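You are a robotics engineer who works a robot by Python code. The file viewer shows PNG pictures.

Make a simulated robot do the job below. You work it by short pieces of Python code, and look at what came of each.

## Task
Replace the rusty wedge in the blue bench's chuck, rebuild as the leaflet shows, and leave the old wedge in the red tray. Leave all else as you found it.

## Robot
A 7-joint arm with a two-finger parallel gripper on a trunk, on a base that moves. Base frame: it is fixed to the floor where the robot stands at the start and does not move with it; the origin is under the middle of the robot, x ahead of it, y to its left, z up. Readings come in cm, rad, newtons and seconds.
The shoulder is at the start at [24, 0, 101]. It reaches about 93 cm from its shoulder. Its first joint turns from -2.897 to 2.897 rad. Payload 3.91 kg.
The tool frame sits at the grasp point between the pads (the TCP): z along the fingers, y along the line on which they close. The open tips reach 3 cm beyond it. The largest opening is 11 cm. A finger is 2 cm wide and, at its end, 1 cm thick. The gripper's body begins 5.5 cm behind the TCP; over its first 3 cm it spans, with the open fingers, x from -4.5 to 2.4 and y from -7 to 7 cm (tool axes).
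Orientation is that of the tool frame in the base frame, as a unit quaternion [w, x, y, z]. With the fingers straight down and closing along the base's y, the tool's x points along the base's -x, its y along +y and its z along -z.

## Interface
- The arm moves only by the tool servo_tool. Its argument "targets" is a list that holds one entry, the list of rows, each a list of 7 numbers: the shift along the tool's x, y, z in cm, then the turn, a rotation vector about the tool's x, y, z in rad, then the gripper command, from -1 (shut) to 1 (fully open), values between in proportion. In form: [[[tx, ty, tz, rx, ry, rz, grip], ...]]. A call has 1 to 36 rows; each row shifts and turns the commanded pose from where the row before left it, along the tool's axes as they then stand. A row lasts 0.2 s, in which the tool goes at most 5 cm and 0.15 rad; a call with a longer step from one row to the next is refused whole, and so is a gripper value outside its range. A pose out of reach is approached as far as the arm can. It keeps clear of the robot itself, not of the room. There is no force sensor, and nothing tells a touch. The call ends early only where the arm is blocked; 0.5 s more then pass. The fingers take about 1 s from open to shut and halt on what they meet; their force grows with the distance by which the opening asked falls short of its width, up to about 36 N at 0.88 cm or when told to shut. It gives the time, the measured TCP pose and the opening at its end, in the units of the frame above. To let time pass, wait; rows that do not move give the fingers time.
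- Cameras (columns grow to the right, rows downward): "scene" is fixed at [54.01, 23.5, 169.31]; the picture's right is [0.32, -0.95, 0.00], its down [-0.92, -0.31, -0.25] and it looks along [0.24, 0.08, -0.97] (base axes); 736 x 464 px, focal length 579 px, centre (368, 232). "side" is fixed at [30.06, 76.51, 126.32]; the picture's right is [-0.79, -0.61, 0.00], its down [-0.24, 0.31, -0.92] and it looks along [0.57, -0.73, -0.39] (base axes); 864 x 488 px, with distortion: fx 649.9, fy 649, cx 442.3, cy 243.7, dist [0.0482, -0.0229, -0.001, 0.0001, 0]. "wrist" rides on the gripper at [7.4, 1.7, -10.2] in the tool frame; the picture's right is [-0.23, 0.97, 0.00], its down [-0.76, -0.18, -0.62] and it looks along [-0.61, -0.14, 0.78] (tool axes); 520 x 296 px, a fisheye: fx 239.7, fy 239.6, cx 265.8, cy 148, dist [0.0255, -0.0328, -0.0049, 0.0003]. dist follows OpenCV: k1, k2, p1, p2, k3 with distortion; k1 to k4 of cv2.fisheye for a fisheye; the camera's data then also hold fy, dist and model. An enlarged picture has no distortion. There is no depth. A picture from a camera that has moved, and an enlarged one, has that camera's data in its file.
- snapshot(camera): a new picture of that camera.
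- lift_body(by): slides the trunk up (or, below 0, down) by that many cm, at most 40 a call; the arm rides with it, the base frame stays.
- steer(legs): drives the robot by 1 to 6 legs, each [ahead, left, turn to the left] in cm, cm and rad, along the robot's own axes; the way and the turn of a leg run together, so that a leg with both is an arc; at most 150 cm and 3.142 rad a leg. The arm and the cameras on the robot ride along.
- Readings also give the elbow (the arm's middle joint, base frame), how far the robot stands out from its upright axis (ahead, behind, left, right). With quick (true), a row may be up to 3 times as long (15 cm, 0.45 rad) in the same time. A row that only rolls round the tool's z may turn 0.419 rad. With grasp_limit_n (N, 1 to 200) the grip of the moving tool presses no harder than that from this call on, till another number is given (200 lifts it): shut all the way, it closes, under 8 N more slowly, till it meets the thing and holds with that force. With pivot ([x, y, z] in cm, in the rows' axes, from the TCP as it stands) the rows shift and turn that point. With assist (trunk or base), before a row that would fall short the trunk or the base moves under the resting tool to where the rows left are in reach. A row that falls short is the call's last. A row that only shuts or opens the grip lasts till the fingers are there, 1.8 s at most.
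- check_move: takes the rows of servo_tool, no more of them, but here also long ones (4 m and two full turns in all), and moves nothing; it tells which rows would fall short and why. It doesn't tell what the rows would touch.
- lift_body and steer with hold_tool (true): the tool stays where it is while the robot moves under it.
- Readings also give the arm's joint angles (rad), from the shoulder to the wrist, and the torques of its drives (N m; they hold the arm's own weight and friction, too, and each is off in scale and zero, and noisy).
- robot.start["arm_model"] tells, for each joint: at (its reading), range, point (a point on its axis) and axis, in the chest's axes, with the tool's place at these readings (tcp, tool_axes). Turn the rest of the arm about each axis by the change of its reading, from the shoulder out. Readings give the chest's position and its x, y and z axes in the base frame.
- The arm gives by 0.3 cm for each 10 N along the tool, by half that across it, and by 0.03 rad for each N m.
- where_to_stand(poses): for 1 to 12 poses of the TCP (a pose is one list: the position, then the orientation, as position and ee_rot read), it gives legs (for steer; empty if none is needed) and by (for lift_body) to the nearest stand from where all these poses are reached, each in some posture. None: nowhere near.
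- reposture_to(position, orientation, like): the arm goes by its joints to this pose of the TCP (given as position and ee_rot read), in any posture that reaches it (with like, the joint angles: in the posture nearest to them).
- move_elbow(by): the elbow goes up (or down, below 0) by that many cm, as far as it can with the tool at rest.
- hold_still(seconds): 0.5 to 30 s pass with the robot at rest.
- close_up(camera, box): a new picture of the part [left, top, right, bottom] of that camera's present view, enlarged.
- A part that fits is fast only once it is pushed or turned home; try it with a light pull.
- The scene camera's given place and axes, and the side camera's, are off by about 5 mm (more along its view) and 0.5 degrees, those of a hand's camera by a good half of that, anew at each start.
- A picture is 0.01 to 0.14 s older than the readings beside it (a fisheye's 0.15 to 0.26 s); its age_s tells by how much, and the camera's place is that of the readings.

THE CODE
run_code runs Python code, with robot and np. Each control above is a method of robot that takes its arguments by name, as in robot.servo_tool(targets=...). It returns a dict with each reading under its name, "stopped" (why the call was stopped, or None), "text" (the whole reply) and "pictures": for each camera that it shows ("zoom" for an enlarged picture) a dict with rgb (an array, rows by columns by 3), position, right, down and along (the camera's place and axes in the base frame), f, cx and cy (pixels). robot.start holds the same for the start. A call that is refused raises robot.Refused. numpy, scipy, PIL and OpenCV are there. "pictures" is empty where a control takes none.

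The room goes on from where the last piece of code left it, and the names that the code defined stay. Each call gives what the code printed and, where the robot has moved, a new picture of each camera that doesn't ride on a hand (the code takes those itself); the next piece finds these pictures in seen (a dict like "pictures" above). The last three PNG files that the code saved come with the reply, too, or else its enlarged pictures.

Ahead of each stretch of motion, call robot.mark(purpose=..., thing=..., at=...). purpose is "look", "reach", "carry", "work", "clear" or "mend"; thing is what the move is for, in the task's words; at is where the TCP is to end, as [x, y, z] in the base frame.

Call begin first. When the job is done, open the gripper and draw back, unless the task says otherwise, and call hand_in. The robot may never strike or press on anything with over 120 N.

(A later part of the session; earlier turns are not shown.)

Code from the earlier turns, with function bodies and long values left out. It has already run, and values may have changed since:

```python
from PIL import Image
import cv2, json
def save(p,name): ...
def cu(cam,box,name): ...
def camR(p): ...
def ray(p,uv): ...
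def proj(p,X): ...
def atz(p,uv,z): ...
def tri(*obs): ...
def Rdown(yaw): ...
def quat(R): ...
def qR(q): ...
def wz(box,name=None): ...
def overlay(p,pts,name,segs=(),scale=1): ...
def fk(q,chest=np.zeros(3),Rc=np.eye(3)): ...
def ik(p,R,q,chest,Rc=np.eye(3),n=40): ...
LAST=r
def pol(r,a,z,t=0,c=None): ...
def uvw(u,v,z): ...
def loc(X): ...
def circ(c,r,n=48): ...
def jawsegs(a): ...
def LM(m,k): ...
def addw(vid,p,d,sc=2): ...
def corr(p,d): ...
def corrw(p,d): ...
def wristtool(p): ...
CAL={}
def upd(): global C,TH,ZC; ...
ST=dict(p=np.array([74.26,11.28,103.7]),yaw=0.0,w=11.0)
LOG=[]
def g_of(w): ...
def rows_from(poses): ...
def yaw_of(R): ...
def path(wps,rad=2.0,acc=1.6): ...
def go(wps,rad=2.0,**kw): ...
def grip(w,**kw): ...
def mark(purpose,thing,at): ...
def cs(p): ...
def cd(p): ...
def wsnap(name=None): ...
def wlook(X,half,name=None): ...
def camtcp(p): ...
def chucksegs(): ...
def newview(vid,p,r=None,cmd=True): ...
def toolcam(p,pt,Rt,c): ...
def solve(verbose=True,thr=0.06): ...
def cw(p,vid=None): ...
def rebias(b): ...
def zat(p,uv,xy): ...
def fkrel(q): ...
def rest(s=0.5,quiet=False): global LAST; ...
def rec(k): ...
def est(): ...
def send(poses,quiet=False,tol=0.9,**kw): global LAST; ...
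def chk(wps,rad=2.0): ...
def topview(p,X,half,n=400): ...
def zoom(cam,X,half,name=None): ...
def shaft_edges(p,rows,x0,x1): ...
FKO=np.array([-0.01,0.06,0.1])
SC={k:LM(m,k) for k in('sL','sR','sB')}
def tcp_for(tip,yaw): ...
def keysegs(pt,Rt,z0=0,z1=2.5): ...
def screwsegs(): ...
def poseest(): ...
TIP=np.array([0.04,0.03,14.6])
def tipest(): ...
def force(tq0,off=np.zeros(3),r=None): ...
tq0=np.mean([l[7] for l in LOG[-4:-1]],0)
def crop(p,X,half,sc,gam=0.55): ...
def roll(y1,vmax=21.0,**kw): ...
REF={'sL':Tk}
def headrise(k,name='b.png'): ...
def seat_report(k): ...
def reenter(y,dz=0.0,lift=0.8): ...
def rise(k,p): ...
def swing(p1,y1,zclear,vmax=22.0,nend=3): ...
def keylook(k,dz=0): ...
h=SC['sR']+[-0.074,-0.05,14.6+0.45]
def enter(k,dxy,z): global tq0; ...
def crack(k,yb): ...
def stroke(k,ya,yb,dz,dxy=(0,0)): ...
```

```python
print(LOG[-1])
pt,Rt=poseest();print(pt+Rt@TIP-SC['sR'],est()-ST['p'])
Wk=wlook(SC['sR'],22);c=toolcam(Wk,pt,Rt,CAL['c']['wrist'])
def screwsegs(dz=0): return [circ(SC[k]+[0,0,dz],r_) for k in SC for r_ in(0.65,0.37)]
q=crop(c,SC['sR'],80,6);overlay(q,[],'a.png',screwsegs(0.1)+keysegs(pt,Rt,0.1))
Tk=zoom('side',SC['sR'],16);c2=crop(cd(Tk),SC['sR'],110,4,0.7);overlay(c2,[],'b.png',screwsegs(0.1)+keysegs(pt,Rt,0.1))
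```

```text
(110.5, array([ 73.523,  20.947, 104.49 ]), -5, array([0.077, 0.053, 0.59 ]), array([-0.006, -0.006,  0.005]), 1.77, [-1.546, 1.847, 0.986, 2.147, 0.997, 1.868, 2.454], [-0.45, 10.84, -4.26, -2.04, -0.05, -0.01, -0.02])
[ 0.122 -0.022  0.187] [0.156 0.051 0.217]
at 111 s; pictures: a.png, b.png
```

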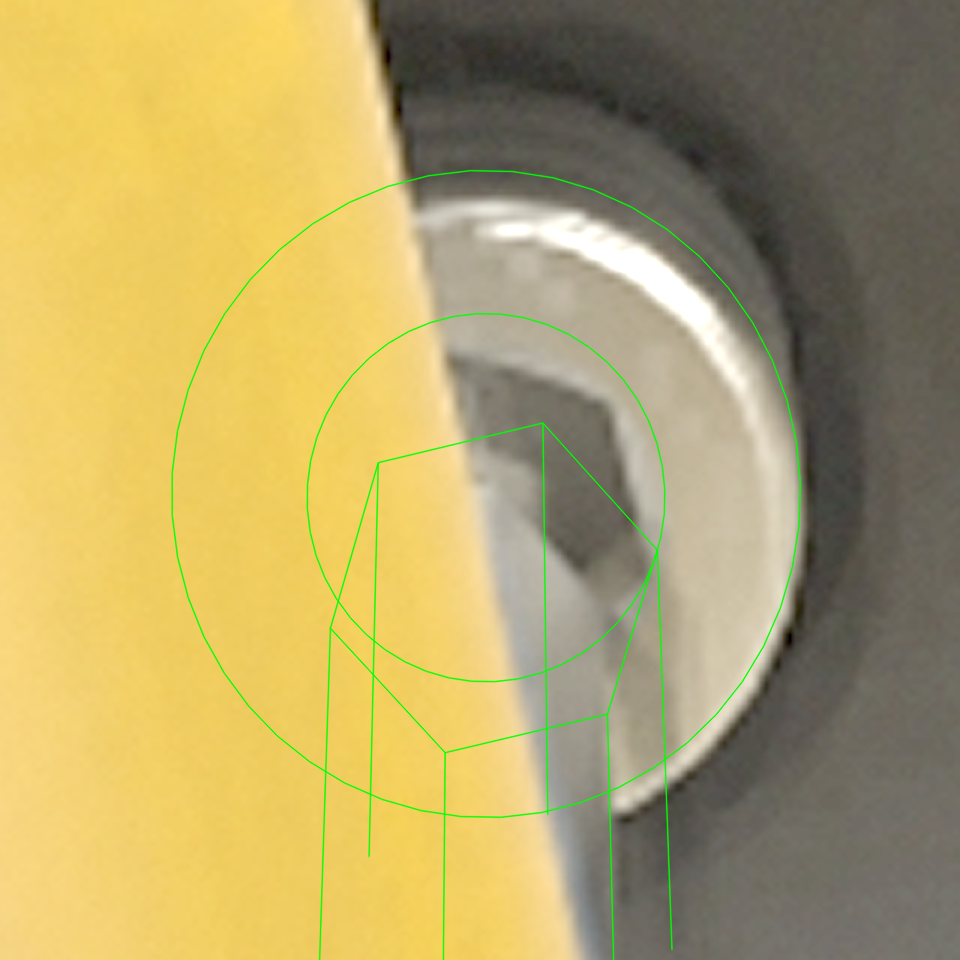

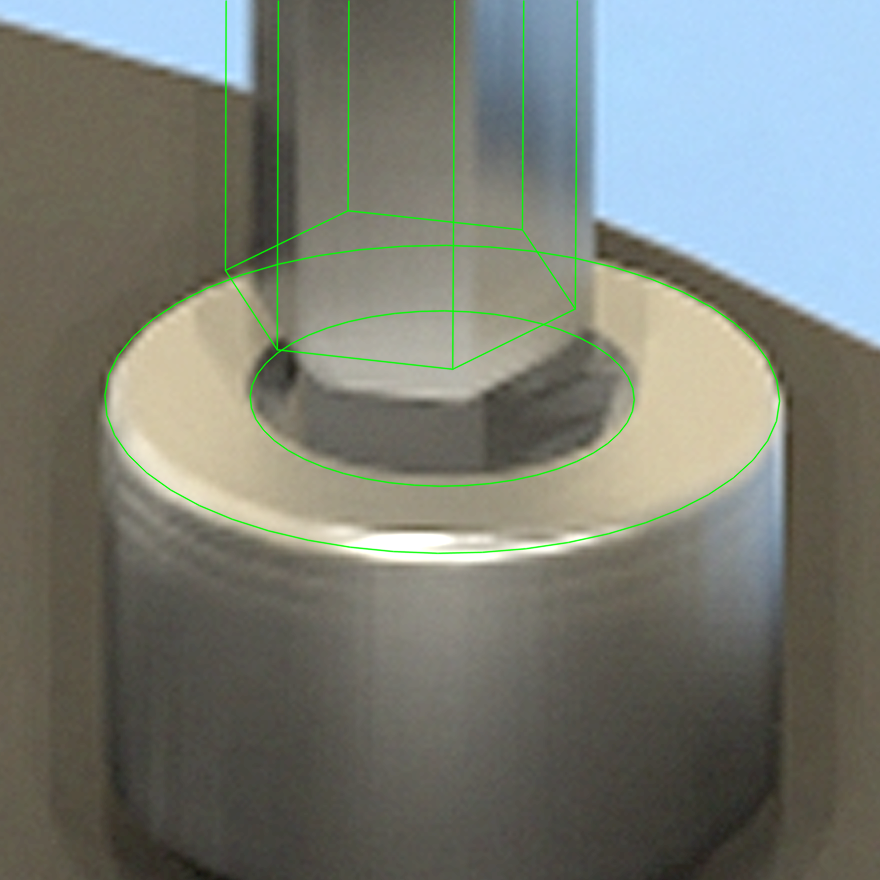

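```python
from scipy.ndimage import map_coordinates, gaussian_filter
def gray(p,s=1.0): return gaussian_filter(np.asarray(p['rgb']).astype(float).mean(2),s)
def samp(im,uv): return map_coordinates(im,[uv[...,1],uv[...,0]],order=1,mode='nearest')
def measure(k,dz,show=True):
    """tip minus socket (xy), from the hand and side cameras. dz: rise of the head"""
    pt,Rt=poseest();S_=SC[k]+[0,0,dz]
    W=wlook(S_,22);c=toolcam(W,pt,Rt,CAL['c']['wrist']);im=np.log(gray(W,0.8)+12)
    rgb=np.asarray(W['rgb']).astype(float);yel=((rgb[...,0]-rgb[...,2])>0.45*rgb[...,0]+8).astype(float);yel=cv2.dilate(yel,np.ones((5,5)))
    an=np.radians(np.arange(-5,125,4));dirs=np.array([Rt@np.array([np.cos(a),np.sin(a),0]) for a in an]);dirs[:,2]=0
    best=[]
    g=np.arange(-0.36,0.361,0.012)
    sc=np.zeros((len(g),len(g)))
    ui=proj(c,S_+dirs*0.60);uo=proj(c,S_+dirs*0.68);u0=proj(c,S_)[0];Jx=proj(c,S_+[1,0,0])[0]-u0;Jy=proj(c,S_+[0,1,0])[0]-u0
    sh=g[:,None,None,None]*Jx+g[None,:,None,None]*Jy
    ok=(samp(yel,ui+sh)<0.01)&(samp(yel,uo+sh)<0.01);d=np.clip(samp(im,ui+sh)-samp(im,uo+sh),-0.3,0.8)*ok
    sc=d.sum(-1);i,j=np.unravel_index(sc.argmax(),sc.shape);dS=np.array([g[i],g[j],0])   # screw as seen minus as predicted
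    # right edge of the shaft
    zs=np.linspace(9.5,12.8,25);ys=np.arange(-0.25,0.3,0.008);e=[]
    for y in ys:
        X=lambda dy:np.array([pt+Rt@np.array([TIP[0]*z/14.6,y*(z-1.5)/13.1+0.335+dy,z]) for z in zs])
        a,b=proj(c,X(-0.03)),proj(c,X(0.03));ok=(samp(yel,a)<0.01)&(samp(yel,b)<0.01)
        e.append((np.abs(samp(im,a)-samp(im,b))*ok).sum()/max(ok.sum(),8))
    ty=ys[int(np.argmax(e))]
    # side camera: shaft centre against head centre
    T=zoom('side',SC[k],16);cs_=cd(T);col=np.asarray(T['rgb']).astype(float);col=np.log(gaussian_filter(col,(1,1,0))+12)
    v=S_-cs_['position'];rt=np.array([v[1],-v[0],0]);rt/=np.linalg.norm(rt)
    tip=pt+Rt@np.array([TIP[0],ty,TIP[2]]);az=np.arctan2(rt[1],rt[0])-np.radians(ST['yaw'])
    hw=0.34*np.abs(np.cos(np.radians(np.arange(30,390,60))-az)).max();ss=np.arange(-0.3,0.3,0.006);e2=[]
    zz=np.linspace(max(tip[2],S_[2])+0.35,S_[2]+1.7,14)
    for s in ss:
        t=0
        for sg in(-1,1):
            X=lambda dd:np.array([np.r_[tip[:2],z]+rt*(s+sg*hw+dd) for z in zz])
            a,b=proj(cs_,X(-0.025)),proj(cs_,X(0.025));t+=np.sqrt(sum(np.abs(samp(col[...,q],a)-samp(col[...,q],b)).mean() for q in range(3)))
        e2.append(t)
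    s=ss[int(np.argmax(e2))]
    ew=(tip-S_-dS)[:2];es=(tip-S_)@rt+s
    tx=(Rt@[1,0,0])[:2];tyv=(Rt@[0,1,0])[:2]
    A=np.array([tx/0.045,tyv/0.02,rt[:2]/0.02]);b=np.array([ew@tx/0.045,ew@tyv/0.02,es/0.02]);err=np.linalg.lstsq(A,b,rcond=None)[0]
    print('tip y in hand %.3f'%ty,'score %.1f %.2f'%(sc.max(),max(e)),'hand cam',ew,'side %.3f (hand cam says %.3f)'%(es,ew@rt[:2]),'=> err',err,'tip z %.2f'%(tip[2]-S_[2]))
    TIP[1]=ty
    if show:
        a=crop(c,S_,75,4);overlay(a,[],'t1.png',[circ(S_+dS,0.64)]+keysegs(pt,Rt,0.1))
        b_=crop(cs_,S_+[0,0,0.4],150,2,0.7);overlay(b_,[],'t2.png',[circ(S_,0.65)]+keysegs(pt+rt*s,Rt,0.1))
        Image.fromarray(np.hstack([np.array(Image.open('t1.png')),np.array(Image.open('t2.png'))])).save('a.png')
        import os;os.remove('t1.png');os.remove('t2.png')
    return err,abs(es-ew@rt[:2])
measure('sR',0.1)
```

```text
tip y in hand -0.082 score 25.6 0.31 hand cam [ 0.052 -0.158] side -0.042 (hand cam says 0.056) => err [ 0.14  -0.149] tip z 0.09
at 111 s; pictures: a.png
```

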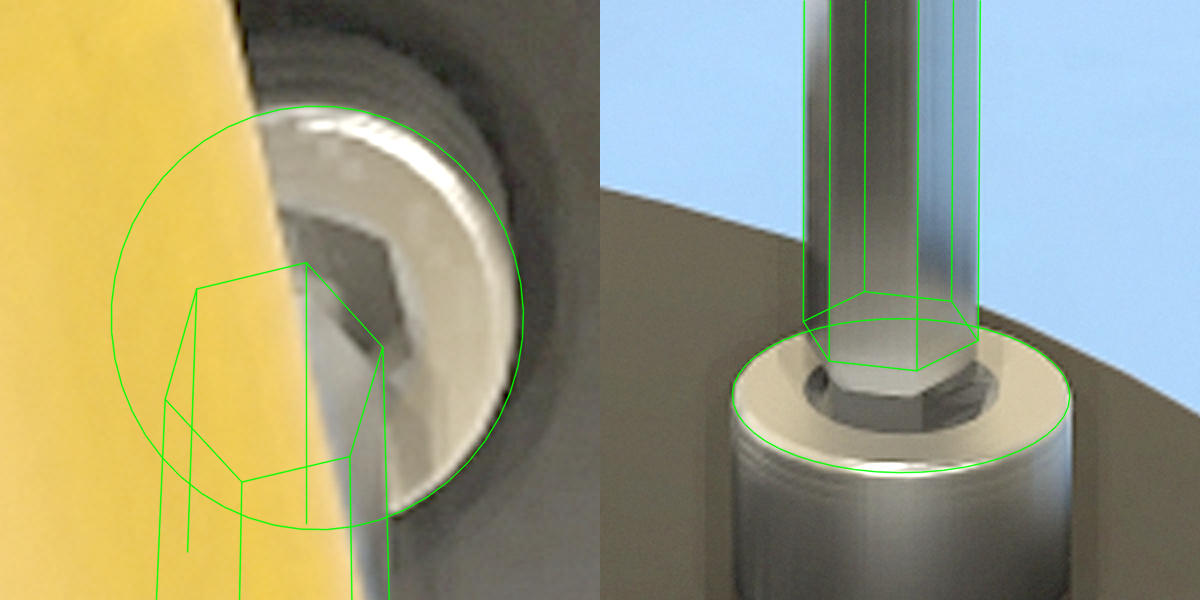

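```python
TIP[0]=-0.04
mark('mend','right cover screw with the hex key',ST['p'])
p=ST['p'].copy();y=ST['yaw']
send([(p+[0,0,0.45],y,0),(p+[-0.05,0.05,0.75],y,0),(p+[-0.13,0.12,0.75],y,0)],quiet=True);rest(quiet=True)
err,dis=measure('sR',0.1)
```

```text
tip y in hand -0.082 score 22.4 0.25 hand cam [0.035 0.049] side -0.028 (hand cam says -0.058) => err [0.008 0.046] tip z 0.33
at 112 s; pictures: scene, side, a.png
```

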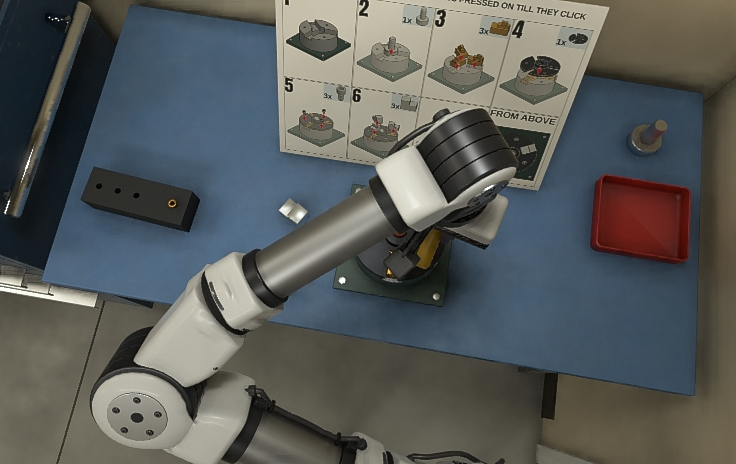

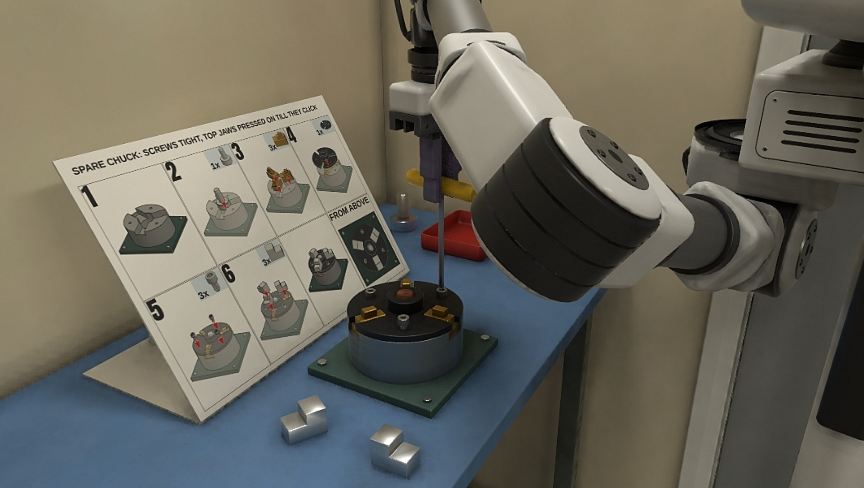

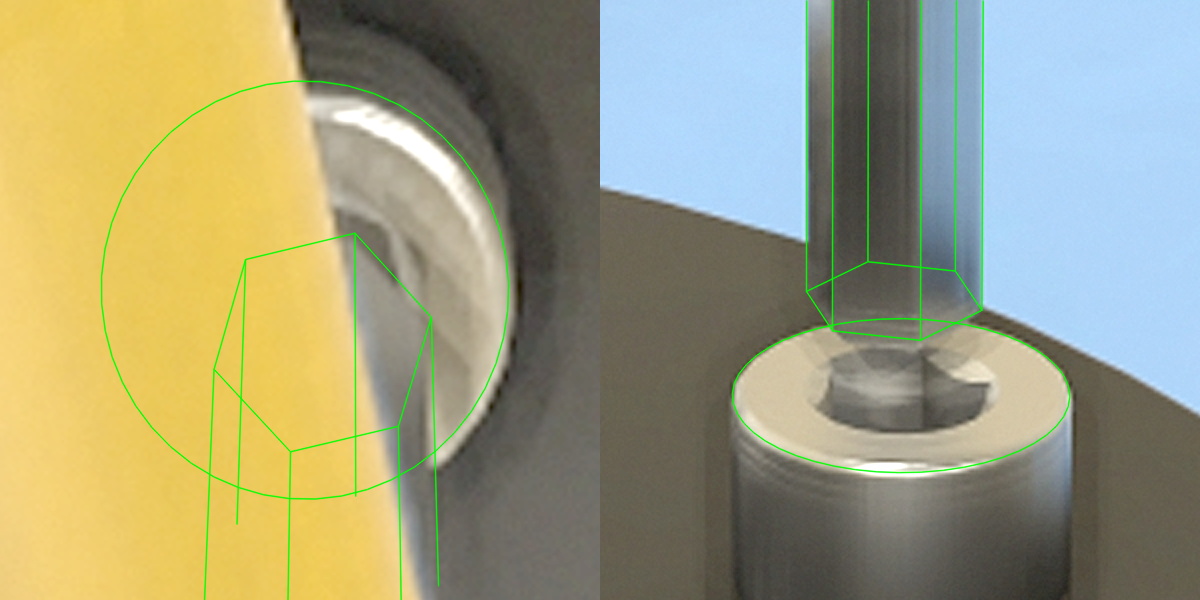

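```python
import inspect
def measure(k,dz,show=True):
    pt,Rt=poseest();S_=SC[k]+[0,0,dz]
    W=wlook(S_,22);c=toolcam(W,pt,Rt,CAL['c']['wrist']);im=np.log(gray(W,0.7)+12)
    rgb=np.asarray(W['rgb']).astype(float);yel=((rgb[...,0]-rgb[...,2])>0.45*rgb[...,0]+8).astype(float);yel=cv2.dilate(yel,np.ones((5,5)))
    an=np.radians(np.arange(-10,150,3));dirs=np.array([Rt@np.array([np.cos(a),np.sin(a),0]) for a in an]);dirs[:,2]=0
    g=np.arange(-0.36,0.361,0.01)
    ui=proj(c,S_+dirs*0.61);uo=proj(c,S_+dirs*0.655);u0=proj(c,S_)[0];Jx=proj(c,S_+[1,0,0])[0]-u0;Jy=proj(c,S_+[0,1,0])[0]-u0
    sh=g[:,None,None,None]*Jx+g[None,:,None,None]*Jy
    ok=(samp(yel,ui+sh)<0.01)&(samp(yel,uo+sh)<0.01);d=np.clip(samp(im,ui+sh)-samp(im,uo+sh),-0.3,0.7)*ok
    sc=d.sum(-1);i,j=np.unravel_index(sc.argmax(),sc.shape);dS=np.array([g[i],g[j],0])
    zs=np.linspace(9.5,12.8,25);ys=np.arange(-0.25,0.3,0.008);e=[]
    for y in ys:
        X=lambda dy:np.array([pt+Rt@np.array([TIP[0]*z/14.6,y*(z-1.5)/13.1+0.335+dy,z]) for z in zs])
        a,b=proj(c,X(-0.03)),proj(c,X(0.03));ok=(samp(yel,a)<0.01)&(samp(yel,b)<0.01)
        e.append((np.abs(samp(im,a)-samp(im,b))*ok).sum()/max(ok.sum(),8))
    ty=ys[int(np.argmax(e))]
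    T=zoom('side',SC[k],16);cs_=cd(T);col=np.asarray(T['rgb']).astype(float);col=np.log(gaussian_filter(col,(1,1,0))+12)
    v=S_-cs_['position'];rt=np.array([v[1],-v[0],0]);rt/=np.linalg.norm(rt)
    tip=pt+Rt@np.array([TIP[0],ty,TIP[2]]);az=np.arctan2(rt[1],rt[0])-np.radians(ST['yaw'])
    hw=0.34*np.abs(np.cos(np.radians(np.arange(30,390,60))-az)).max();ss=np.arange(-0.2,0.2,0.006);e2=[]
    zz=np.linspace(max(tip[2],S_[2])+0.35,S_[2]+1.7,14)
    for s in ss:
        t=0
        for sg in(-1,1):
            X=lambda dd:np.array([np.r_[tip[:2],z]+rt*(s+sg*hw+dd) for z in zz])
            a,b=proj(cs_,X(-0.025)),proj(cs_,X(0.025));t+=np.sqrt(sum(np.abs(samp(col[...,q],a)-samp(col[...,q],b)).mean() for q in range(3)))
        e2.append(t)
    s=ss[int(np.argmax(e2))]
    ew=(tip-S_-dS)[:2];es=(tip-S_)@rt+s
    tx=(Rt@[1,0,0])[:2];tyv=(Rt@[0,1,0])[:2]
    A=np.array([tx/0.05,tyv/0.02,rt[:2]/0.015]);b=np.array([ew@tx/0.05,ew@tyv/0.02,es/0.015]);err=np.linalg.lstsq(A,b,rcond=None)[0]
    TIP[1]=ty;TIP[0]+=0.5*np.clip((err-ew)@tx,-0.1,0.1)
    print('TIP',TIP,'score %.1f %.2f'%(sc.max(),max(e)),'dS',dS[:2],'hand',ew,'side %.3f (%.3f)'%(es,ew@rt[:2]),'=> err',err,'tip z %.2f'%(tip[2]-S_[2]))
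    if show:
        a=crop(c,S_,75,4);overlay(a,[],'t1.png',[circ(S_+dS,0.635)]+keysegs(pt,Rt,0.1))
        b_=crop(cs_,S_+[0,0,0.4],150,2,0.7);overlay(b_,[],'t2.png',[circ(S_,0.65)]+keysegs(pt+rt*s,Rt,0.1))
        Image.fromarray(np.hstack([np.array(Image.open('t1.png')),np.array(Image.open('t2.png'))])).save('a.png')
        import os;os.remove('t1.png');os.remove('t2.png')
    return err,abs(es-ew@rt[:2])
RISE={'sL':0.49,'sR':0.095,'sB':0.0}
def zseat(k,sgn): return 104.37+RISE[k]+(0.03 if sgn>0 else -0.06)
def enter(k,sgn=1):
    global tq0
    err,dis=measure(k,RISE[k])
    if np.linalg.norm(err)>0.4 or dis>0.15: raise RuntimeError('check the measurement')
    tq0=np.mean([l[7] for l in LOG[-2:]],0)
    p=ST['p']-np.r_[err*0.9,0];y=ST['yaw'];z0=p[2];z=zseat(k,sgn)
    send([(np.r_[p[:2],z0+(z-z0)*t],y,0) for t in(0.1,0.4,0.7,1)],quiet=True)
    F,te=seat_report(k)
    if F[2]>5.5: raise RuntimeError('key not seated')
def turn(k,yb,slow=False):
    sh=Rdown(np.radians(ST['yaw']))@(TIP*[1,1,0]);p=ST['p']+sh;y=ST['yaw'];s=np.sign(yb-y)
    ps=[(p,y+s*a,0) for a in((5,10,16,24,34,48) if slow else (6,))];sv=dict(ST);ST['yaw']=ps[-1][1];ST['p']=p;ps+=roll(yb,23);ST.update(sv)
    send(ps,quiet=True);seat_report(k);pp=headrise(k);r_=rise(k,pp);print('rise',[float(a) for a in r_],'t',LAST['time'],'j7',LAST['joint angles'][6]);return r_
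def back(k,ya):
    p=ST['p'].copy();y0=ST['yaw'];zt=104.37+RISE[k]+0.8
    p2=np.r_[p[:2],zt]-Rdown(np.radians(ya))@(TIP*[1,1,0])
    ps=[(np.r_[p[:2],(p[2]+zt)/2],y0,0),(np.r_[p[:2],zt],y0,0),(p2,y0+np.sign(ya-y0)*6,0)]
    sv=dict(ST);ST['p']=p2;ST['yaw']=ps[-1][1];ps+=roll(ya,23.0);ST.update(sv)
    send(ps,quiet=True);rest(quiet=True)
mark('work','right cover screw with the hex key',np.r_[ST['p'][:2],104.5])
enter('sR');r_=turn('sR',302);RISE['sR']=float(r_[0])
back('sR',-5);err,dis=measure('sR',RISE['sR'])
```

```text
TIP [-0.05  -0.082 14.6  ] score 32.0 0.25 dS [0.03 0.02] hand [-0.019  0.041] side -0.030 (-0.010) => err [0.002 0.042] tip z 0.33
F [-0.367 -0.059  0.621  0.048] tip [-0.009 -0.003 -0.204]
F [-0.305  0.046  2.828 -0.026] tip [ 0.045 -0.085 -0.172]
rise [0.198, 0.0, 0.94] t 117.0 j7 -2.84
TIP [-0.06  -0.074 14.6  ] score 33.2 0.22 dS [-0.01 -0.01] hand [-0.045 -0.011] side 0.025 (0.043) => err [-0.027 -0.01 ] tip z 0.40
at 122 s; pictures: scene, side, b.png, a.png
```

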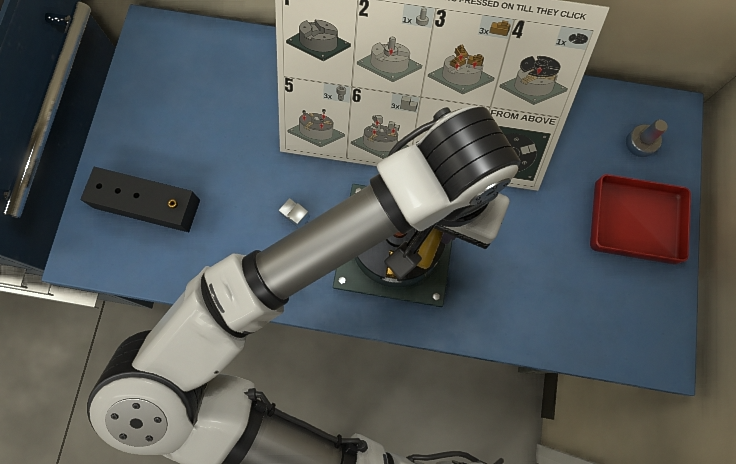

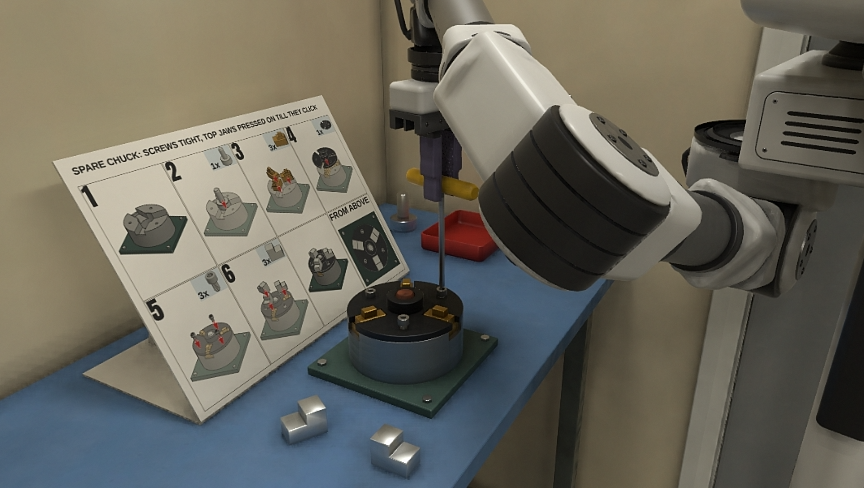

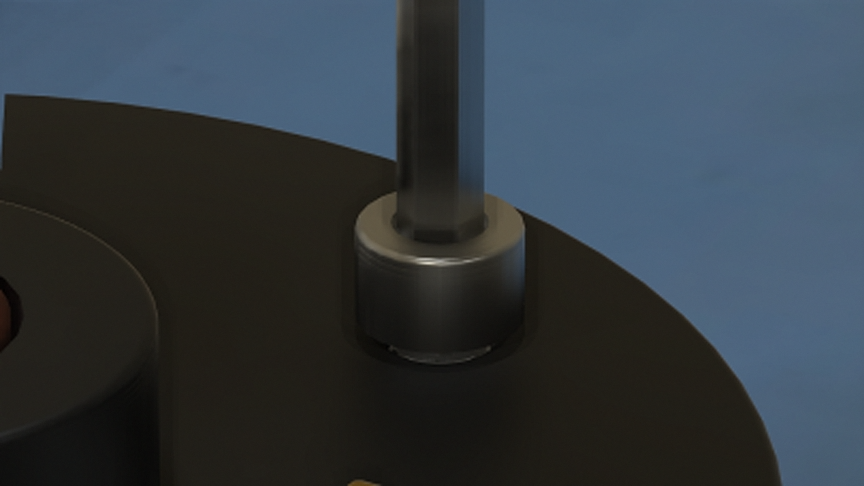

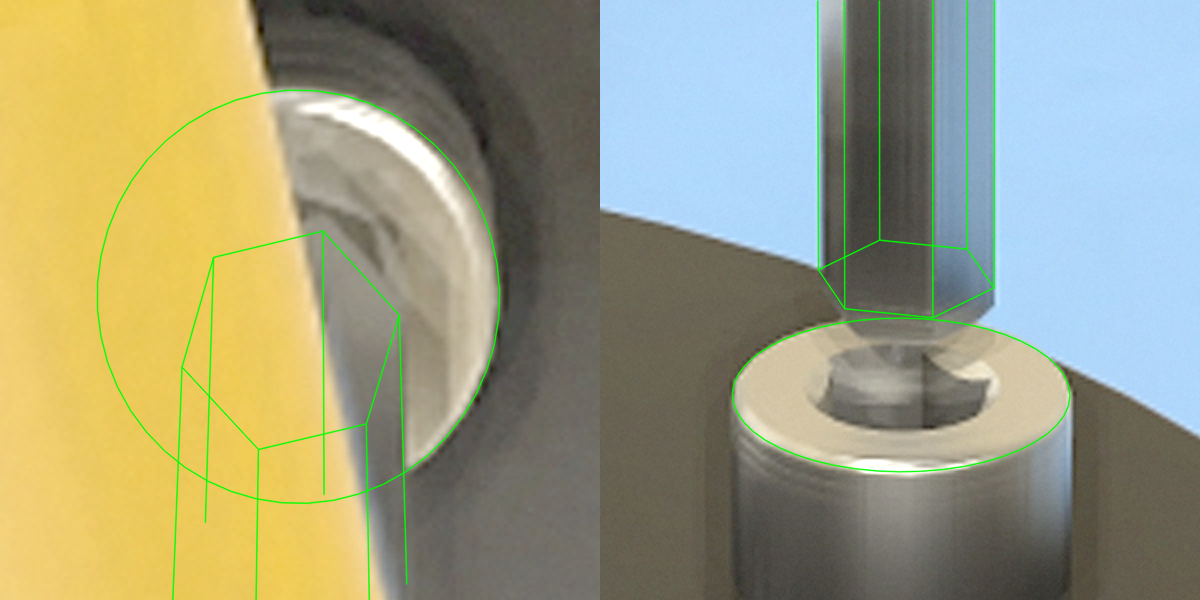

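```python
for i in range(3):
    if i: back('sR',-5)
    enter('sR');r_=turn('sR',302 if i<2 else 306);RISE['sR']=float(r_[0])
```

```text
TIP [-0.066 -0.074 14.6  ] score 33.2 0.21 dS [-0.01 -0.01] hand [-0.036 -0.012] side 0.024 (0.036) => err [-0.023 -0.011] tip z 0.40
F [0.489 0.242 1.179 0.03 ] tip [ 0.033 -0.028 -0.198]
F [ 0.533 -0.48   0.007  0.087] tip [ 0.069 -0.082 -0.16 ]
rise [0.31, 0.0, 0.88] t 127.1 j7 -2.82
TIP [-0.081 -0.09  14.6  ] score 33.1 0.21 dS [ 0.05 -0.01] hand [-0.143 -0.013] side 0.091 (0.120) => err [-0.112 -0.011] tip z 0.51
F [ 0.73  -0.517 -0.172  0.009] tip [ 0.061 -0.021 -0.051]
F [-0.996  0.56  -0.449  0.058] tip [-0.037 -0.102  0.037]
rise [0.413, 0.0, 0.88] t 136.5 j7 -2.838
TIP [-0.12  -0.122 14.6  ] score 29.4 0.22 dS [0.03 0.03] hand [0.029 0.035] side -0.119 (-0.044) => err [0.107 0.04 ] tip z 0.39
F [ 1.411 -0.461 -1.23   0.026] tip [ 0.024 -0.088  0.008]
F [ 0.176  0.182 -2.248  0.094] tip [-0.063 -0.122  0.017]
rise [0.499, 0.043, 0.91] t 145.6 j7 -2.899
at 146 s; pictures: scene, side, a.png, b.png
```

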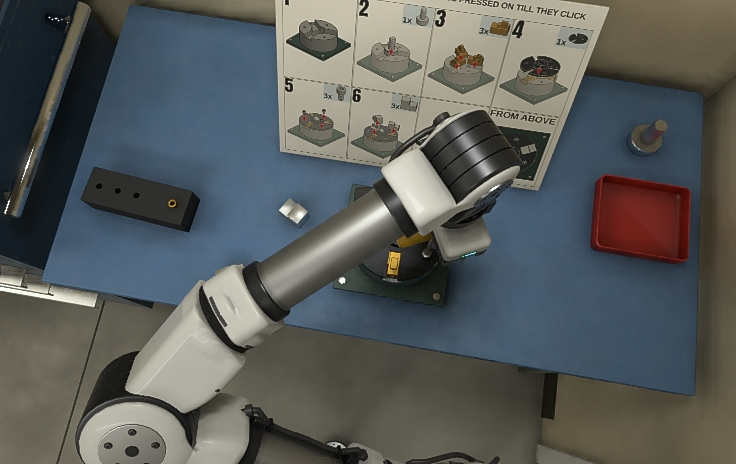

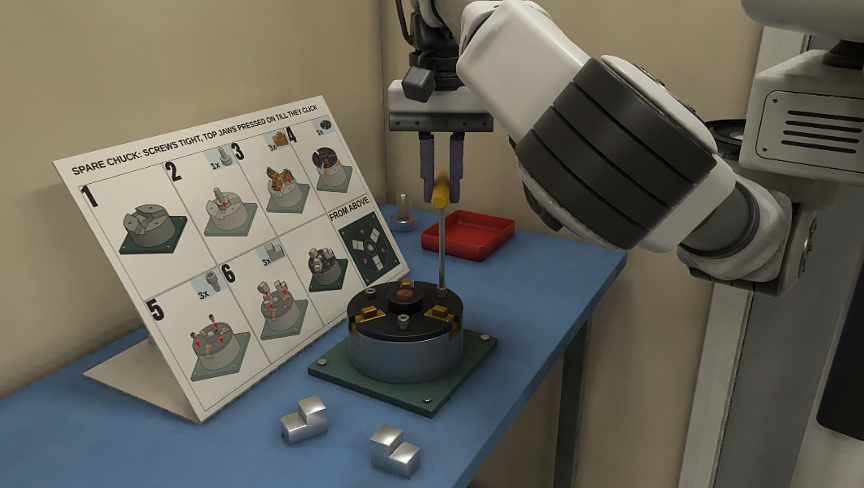

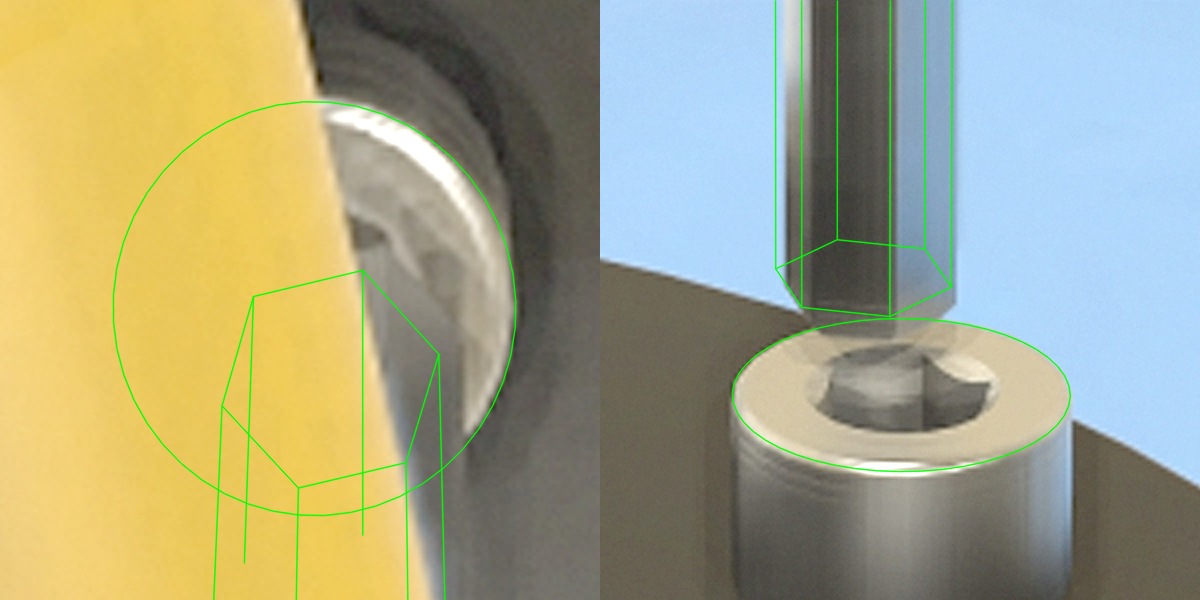

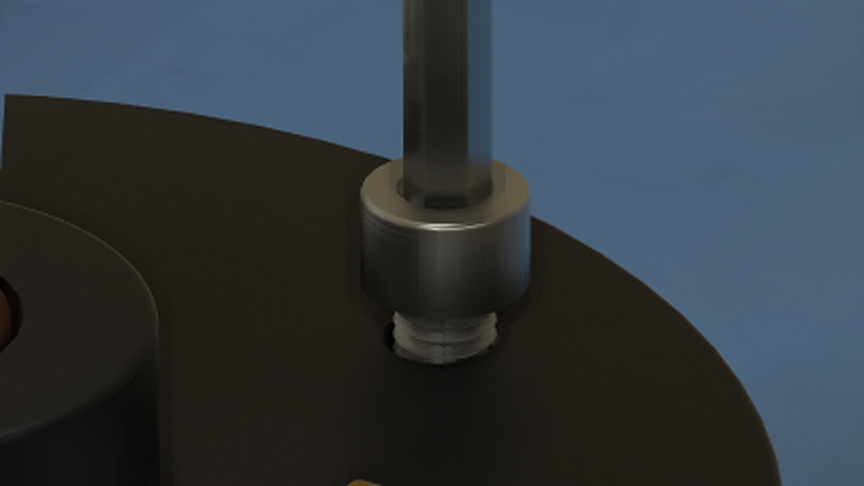

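```python
def measure(k,dz,show=True):
    pt,Rt=poseest();S_=SC[k]+[0,0,dz]
    W=wlook(S_,22);c=toolcam(W,pt,Rt,CAL['c']['wrist']);im=np.log(gray(W,0.7)+12)
    rgb=np.asarray(W['rgb']).astype(float);yel=((rgb[...,0]-rgb[...,2])>0.45*rgb[...,0]+8).astype(float);yel=cv2.dilate(yel,np.ones((5,5)))
    lc=np.log(gaussian_filter(rgb,(0.8,0.8,0))+12)
    an=np.radians(np.arange(-10,150,3));dirs=np.array([Rt@np.array([np.cos(a),np.sin(a),0]) for a in an]);dirs[:,2]=0
    g=np.arange(-0.36,0.361,0.01)
    ui=proj(c,S_+dirs*0.61);uo=proj(c,S_+dirs*0.655);u0=proj(c,S_)[0];Jx=proj(c,S_+[1,0,0])[0]-u0;Jy=proj(c,S_+[0,1,0])[0]-u0
    sh=g[:,None,None,None]*Jx+g[None,:,None,None]*Jy
    ok=(samp(yel,ui+sh)<0.01)&(samp(yel,uo+sh)<0.01);d=np.clip(samp(im,ui+sh)-samp(im,uo+sh),-0.3,0.7)*ok
    sc=d.sum(-1);i,j=np.unravel_index(sc.argmax(),sc.shape);dS=np.array([g[i],g[j],0])
    zs=np.linspace(9.5,14.0,40);ys=np.arange(-0.25,0.3,0.008);e=[]
    for y in ys:
        X=lambda dy:np.array([pt+Rt@np.array([TIP[0]*z/14.6,y*(z-1.5)/13.1+0.335+dy,z]) for z in zs])
        a,b=proj(c,X(-0.025)),proj(c,X(0.025));ok=(samp(yel,a)<0.01)&(samp(yel,b)<0.01)
        dd=sum(np.abs(samp(lc[...,q],a)-samp(lc[...,q],b)) for q in range(3))/3
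        e.append(np.percentile(dd[ok],35) if ok.sum()>=8 else 0)
    e=np.array(e);pk=[n for n in range(1,len(e)-1) if e[n]>=e[max(0,n-4):n+5].max() and e[n]>0.45*e.max()]
    ty=ys[pk[-1]] if pk else TIP[1]
    T=zoom('side',SC[k],16);cs_=cd(T);col=np.asarray(T['rgb']).astype(float);col=np.log(gaussian_filter(col,(1,1,0))+12)
    v=S_-cs_['position'];rt=np.array([v[1],-v[0],0]);rt/=np.linalg.norm(rt)
    tip=pt+Rt@np.array([TIP[0],ty,TIP[2]]);az=np.arctan2(rt[1],rt[0])-np.radians(ST['yaw'])
    hw=0.335*np.abs(np.cos(np.radians(np.arange(30,390,60))-az)).max();ss=np.arange(-0.2,0.2,0.006);e2=[]
    zz=np.linspace(max(tip[2],S_[2])+0.15,S_[2]+1.7,14)
    for s in ss:
        t=0
        for sg in(-1,1):
            X=lambda dd:np.array([np.r_[tip[:2],z]+rt*(s+sg*hw+dd) for z in zz])
            a,b=proj(cs_,X(-0.025)),proj(cs_,X(0.025));t+=np.sqrt(sum(np.abs(samp(col[...,q],a)-samp(col[...,q],b)).mean() for q in range(3)))
        e2.append(t)
    s=ss[int(np.argmax(e2))]
    ew=(tip-S_-dS)[:2];es=(tip-S_)@rt+s
    tx=(Rt@[1,0,0])[:2];tyv=(Rt@[0,1,0])[:2]
    A=np.array([tx/0.05,tyv/0.02,rt[:2]/0.02]);b=np.array([ew@tx/0.05,ew@tyv/0.02,es/0.02]);err=np.linalg.lstsq(A,b,rcond=None)[0]
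    TIP[1]=ty;TIP[0]+=0.4*np.clip((err-ew)@tx,-0.1,0.1)
    print('TIP',TIP,'score %.1f'%sc.max(),[(round(float(ys[n]),3),round(float(e[n]),2)) for n in pk],'dS',dS[:2],'hand',ew,'side %.3f (%.3f)'%(es,ew@rt[:2]),'=> err',err,'tip z %.2f'%(tip[2]-S_[2]))
    if show:
        a=crop(c,S_,75,4);overlay(a,[],'t1.png',[circ(S_+dS,0.635)]+keysegs(pt,Rt,0.1))
        b_=crop(cs_,S_+[0,0,0.4],150,2,0.7);overlay(b_,[],'t2.png',[circ(S_,0.65)]+keysegs(pt+rt*s,Rt,0.1))
        Image.fromarray(np.hstack([np.array(Image.open('t1.png')),np.array(Image.open('t2.png'))])).save('a.png')
        import os;os.remove('t1.png');os.remove('t2.png')
    return err,abs(es-ew@rt[:2])
TIP[:2]=[-0.07,-0.05]
mark('clear','right cover screw',ST['p']+[0,0,2])
go([(ST['p']+[0,0,0.6],None,None,0.4),(ST['p']+[0,0,1.8],None,None,1.0)],quiet=True)
h=tcp_for(SC['sB']+[-0.06,-0.04,0.38],9)
mark('reach','back cover screw with the hex key',h)
send(swing(h,9,106.9),quick=True);rest(quiet=True)
REF['sB']=zoom('side',SC['sB'],16)
err,dis=measure('sB',0)
```

```text
t 150.7 cmd [ 80.162  26.417 105.18 ] 9 err [ 0.188  0.003 -0.04 ] [ 0.    -0.002  0.003] fk [0.06  0.19  0.094] w 1.77 q [-1.473, 1.869, 1.107, 1.895, 1.119, 1.887, 2.414] tq [-0.1, 14.26, -8.73, -3.24, -0.03, -0.08, -0.02] elb [49.86, 41.92, 113.16]
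TIP [-0.075 -0.026 14.6  ] score 33.6 [(-0.026, 0.39)] dS [0.03 0.07] hand [0.04  0.048] side -0.075 (-0.062) => err [0.052 0.051] tip z 0.37
at 151 s; pictures: scene, side, a.png
```

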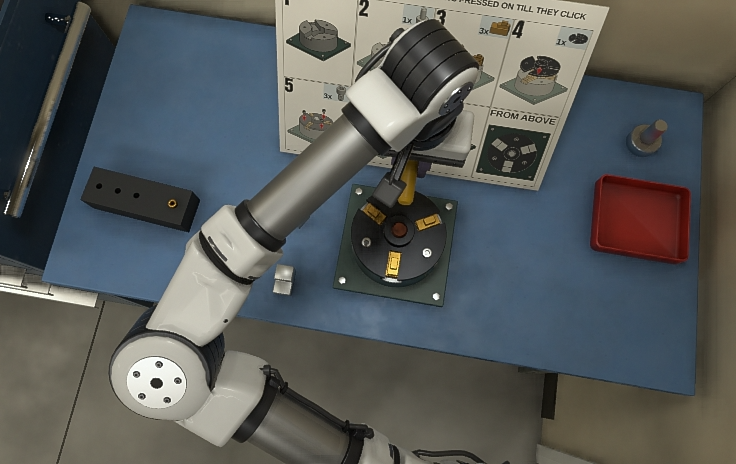

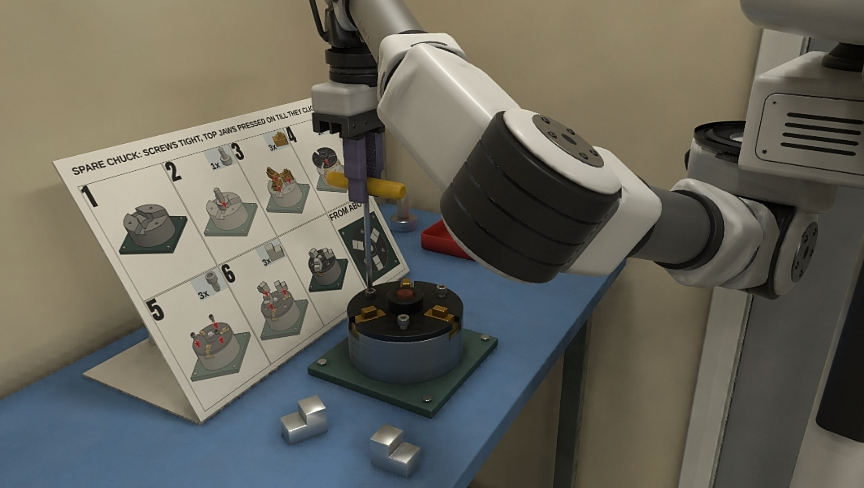

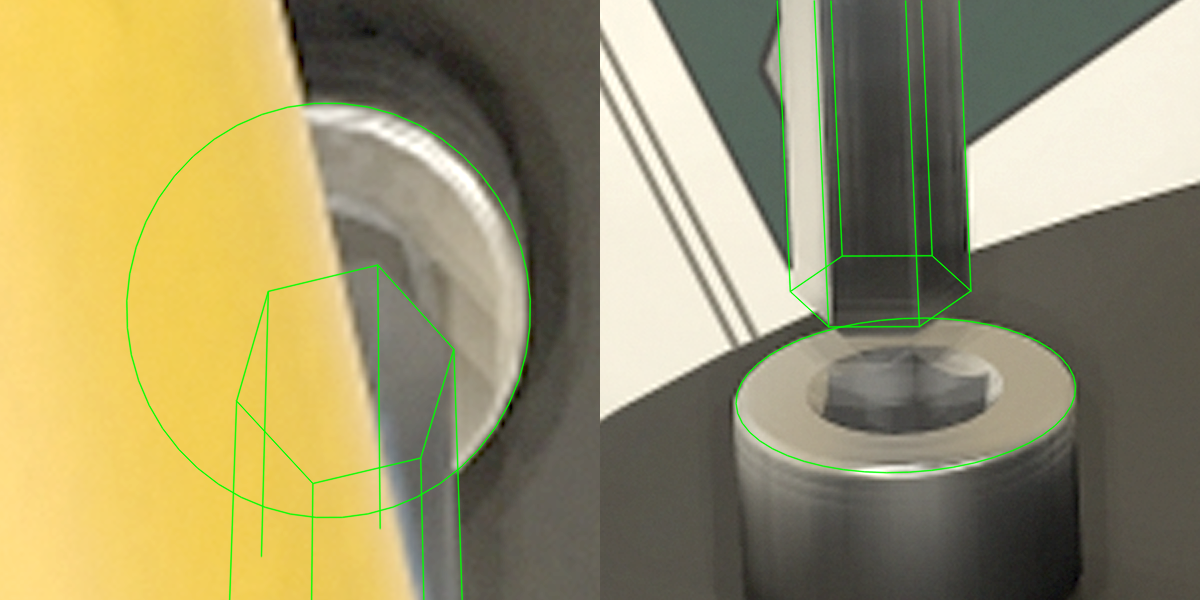

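```python
mark('work','back cover screw with the hex key',np.r_[ST['p'][:2],104.4])
for i in range(5):
    if i: back('sB',5)
    enter('sB');r_=turn('sB',312 if i<4 else 315,slow=(i==0))
    if i<4 and not 0.07<r_[0]-RISE['sB']<0.14: raise RuntimeError('unexpected rise')
    RISE['sB']=float(r_[0])
```

```text
TIP [-0.077 -0.026 14.6  ] score 33.6 [(-0.026, 0.42)] dS [0.03 0.07] hand [0.045 0.049] side -0.073 (-0.066) => err [0.051 0.051] tip z 0.37
F [ 0.592 -0.288 -0.514 -0.004] tip [ 0.063 -0.037 -0.354]
F [-0.271 -0.325  1.016  0.055] tip [ 0.061 -0.066 -0.363]
rise [0.103, 0.0, 0.87] t 156.5 j7 -2.829
TIP [-0.081 -0.034 14.6  ] score 34.3 [(-0.186, 0.19), (-0.034, 0.38)] dS [0.06 0.02] hand [-0.093  0.   ] side 0.055 (0.065) => err [-0.083  0.003] tip z 0.41
F [-0.052 -0.102  0.001 -0.04 ] tip [ 0.095  0.071 -0.219]
F [-0.242 -0.383  0.806 -0.005] tip [ 0.086 -0.103 -0.241]
rise [0.206, -0.009, 0.91] t 165.7 j7 -2.819
TIP [-0.084 -0.026 14.6  ] score 34.0 [(-0.186, 0.19), (-0.026, 0.37)] dS [0.06 0.  ] hand [0.016 0.023] side -0.035 (-0.027) => err [0.023 0.025] tip z 0.47
F [ 0.499 -0.347  0.091  0.018] tip [ 0.067 -0.033 -0.108]
F [-0.198  0.328  0.344  0.048] tip [ 0.051 -0.082 -0.124]
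rise [0.309, -0.009, 0.89] t 175.2 j7 -2.831
TIP [-0.088 -0.026 14.6  ] score 35.6 [(-0.026, 0.41)] dS [ 0.1  -0.02] hand [-0.027 -0.059] side 0.050 (0.061) => err [-0.017 -0.056] tip z 0.45
F [-0.207 -0.237  1.25   0.019] tip [ 0.055 -0.023  0.047]
F [-0.786 -0.8    0.387  0.075] tip [ 0.111 -0.072  0.035]
rise [0.412, -0.017, 0.84] t 184.4 j7 -2.822
TIP [-0.098 -0.026 14.6  ] score 31.6 [(-0.194, 0.23), (-0.026, 0.4)] dS [0.05 0.05] hand [-0.015  0.09 ] side -0.078 (-0.053) => err [0.007 0.096] tip z 0.49
F [ 0.324 -0.096 -0.493  0.072] tip [ 0.093 -0.002  0.122]
F [ 0.309  0.156 -0.479  0.091] tip [ 0.139 -0.102  0.074]
rise [0.523, -0.017, 0.86] t 193.6 j7 -2.88
at 194 s; pictures: scene, side, a.png, b.png
```

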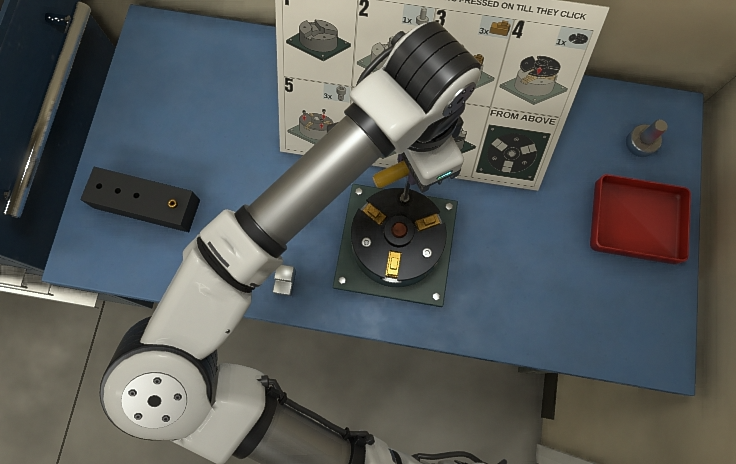

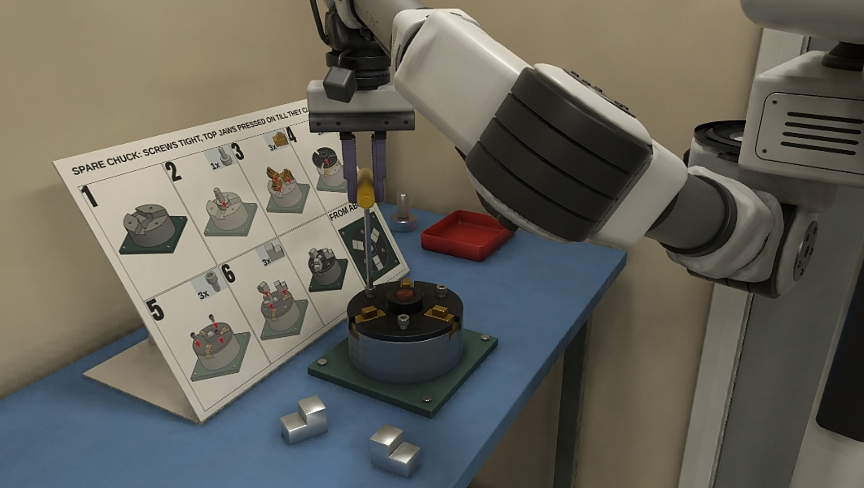

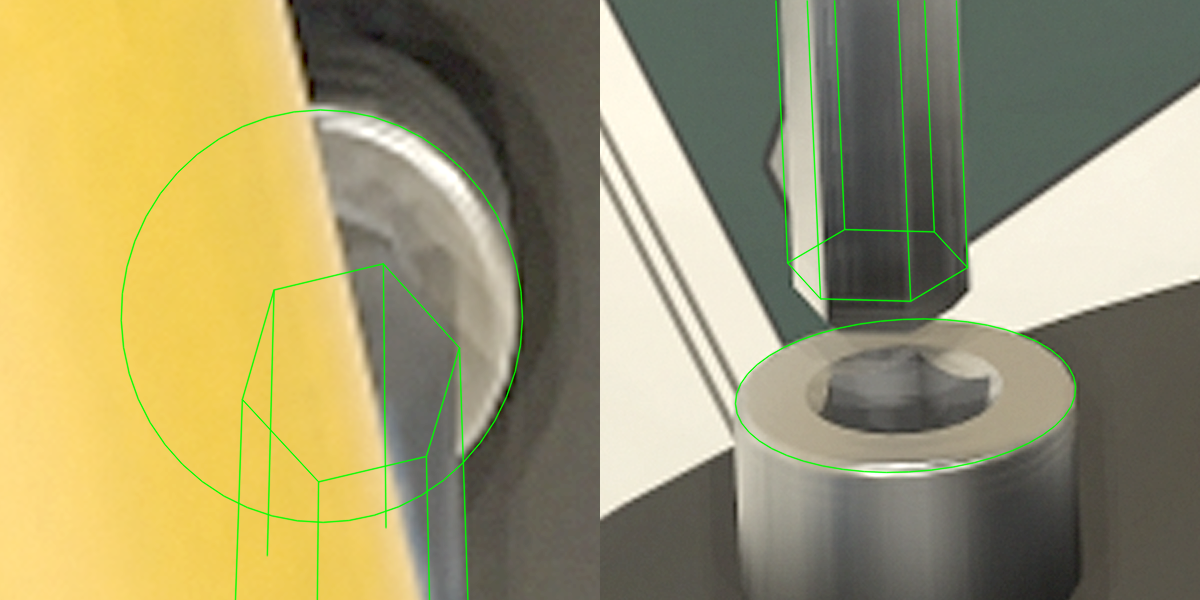

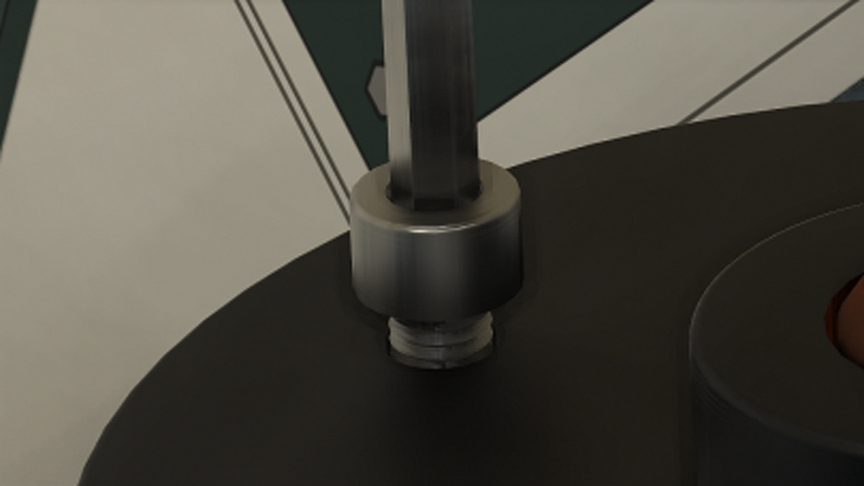

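```python
COL=CAL['fr']['col'].copy()
mark('clear','back cover screw',ST['p']+[0,0,2])
go([(ST['p']+[0,0,0.6],None,None,0.4),(ST['p']+[0,0,1.8],None,None,1.0)],quiet=True)
TIP[:2]=[-0.08,-0.026]
h=tcp_for(COL+[-0.05,-0.02,0.5],184.9)
mark('carry','hex key',h)
go([(ST['p']+[-1,3,1],300,None,3),(h+[0,0,3],184.9,None,4.5),(h,None,None,1.2)],rad=2.5);rest()
FKO_C=FKO.copy();FKO=np.array([-0.05,0.03,0.05])
pt,Rt=poseest();print(pt+Rt@TIP-COL)
W=wlook(COL,22);c=toolcam(W,pt,Rt,CAL['c']['wrist'])
q=crop(c,COL,80,6,0.8);overlay(q,[],'a.png',[circ(COL,0.65),circ(COL,0.4)]+keysegs(pt,Rt,0.1))
T=zoom('scene',COL,16);overlay(crop(cs(T),COL,110,4,0.7),[],'b.png',[circ(COL,0.65),circ(COL,0.4)]+keysegs(pt,Rt,0.1))
Sx=cu('scene',[338,184,460,261]);overlay(cs(Sx),[],'c.png',screwsegs(0.5))
```

```text
t 198.9 cmd [ 69.388  59.179 102.324] 184.9 err [0.072 0.021 0.046] [-0.004  0.002  0.003] fk [0.092 0.089 0.084] w 1.77 q [-1.794, 1.852, 1.332, 1.326, 1.342, 1.866, 0.316] tq [-0.77, 18.79, -9.24, -1.82, 0.02, -0.15, 0.03] elb [39.32, 42.81, 111.51]
rest t 199.4 err [0.092 0.001 0.056] [-0.004  0.002  0.005] w 1.77 q [-1.794, 1.852, 1.332, 1.325, 1.342, 1.866, 0.314] tq [-0.57, 19.34, -9.33, -1.7, -0.01, -0.1, 0.01]
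[-0.049  0.009  0.62 ]
Traceback (most recent call last):
  File "code69", line 13, in <module>
    Sx=cu('scene',[338,184,460,261]);overlay(cs(Sx),[],'c.png',screwsegs(0.5))
TypeError: cu() missing 1 required positional argument: 'name'
at 199 s; pictures: scene, side, a.png, b.png
```

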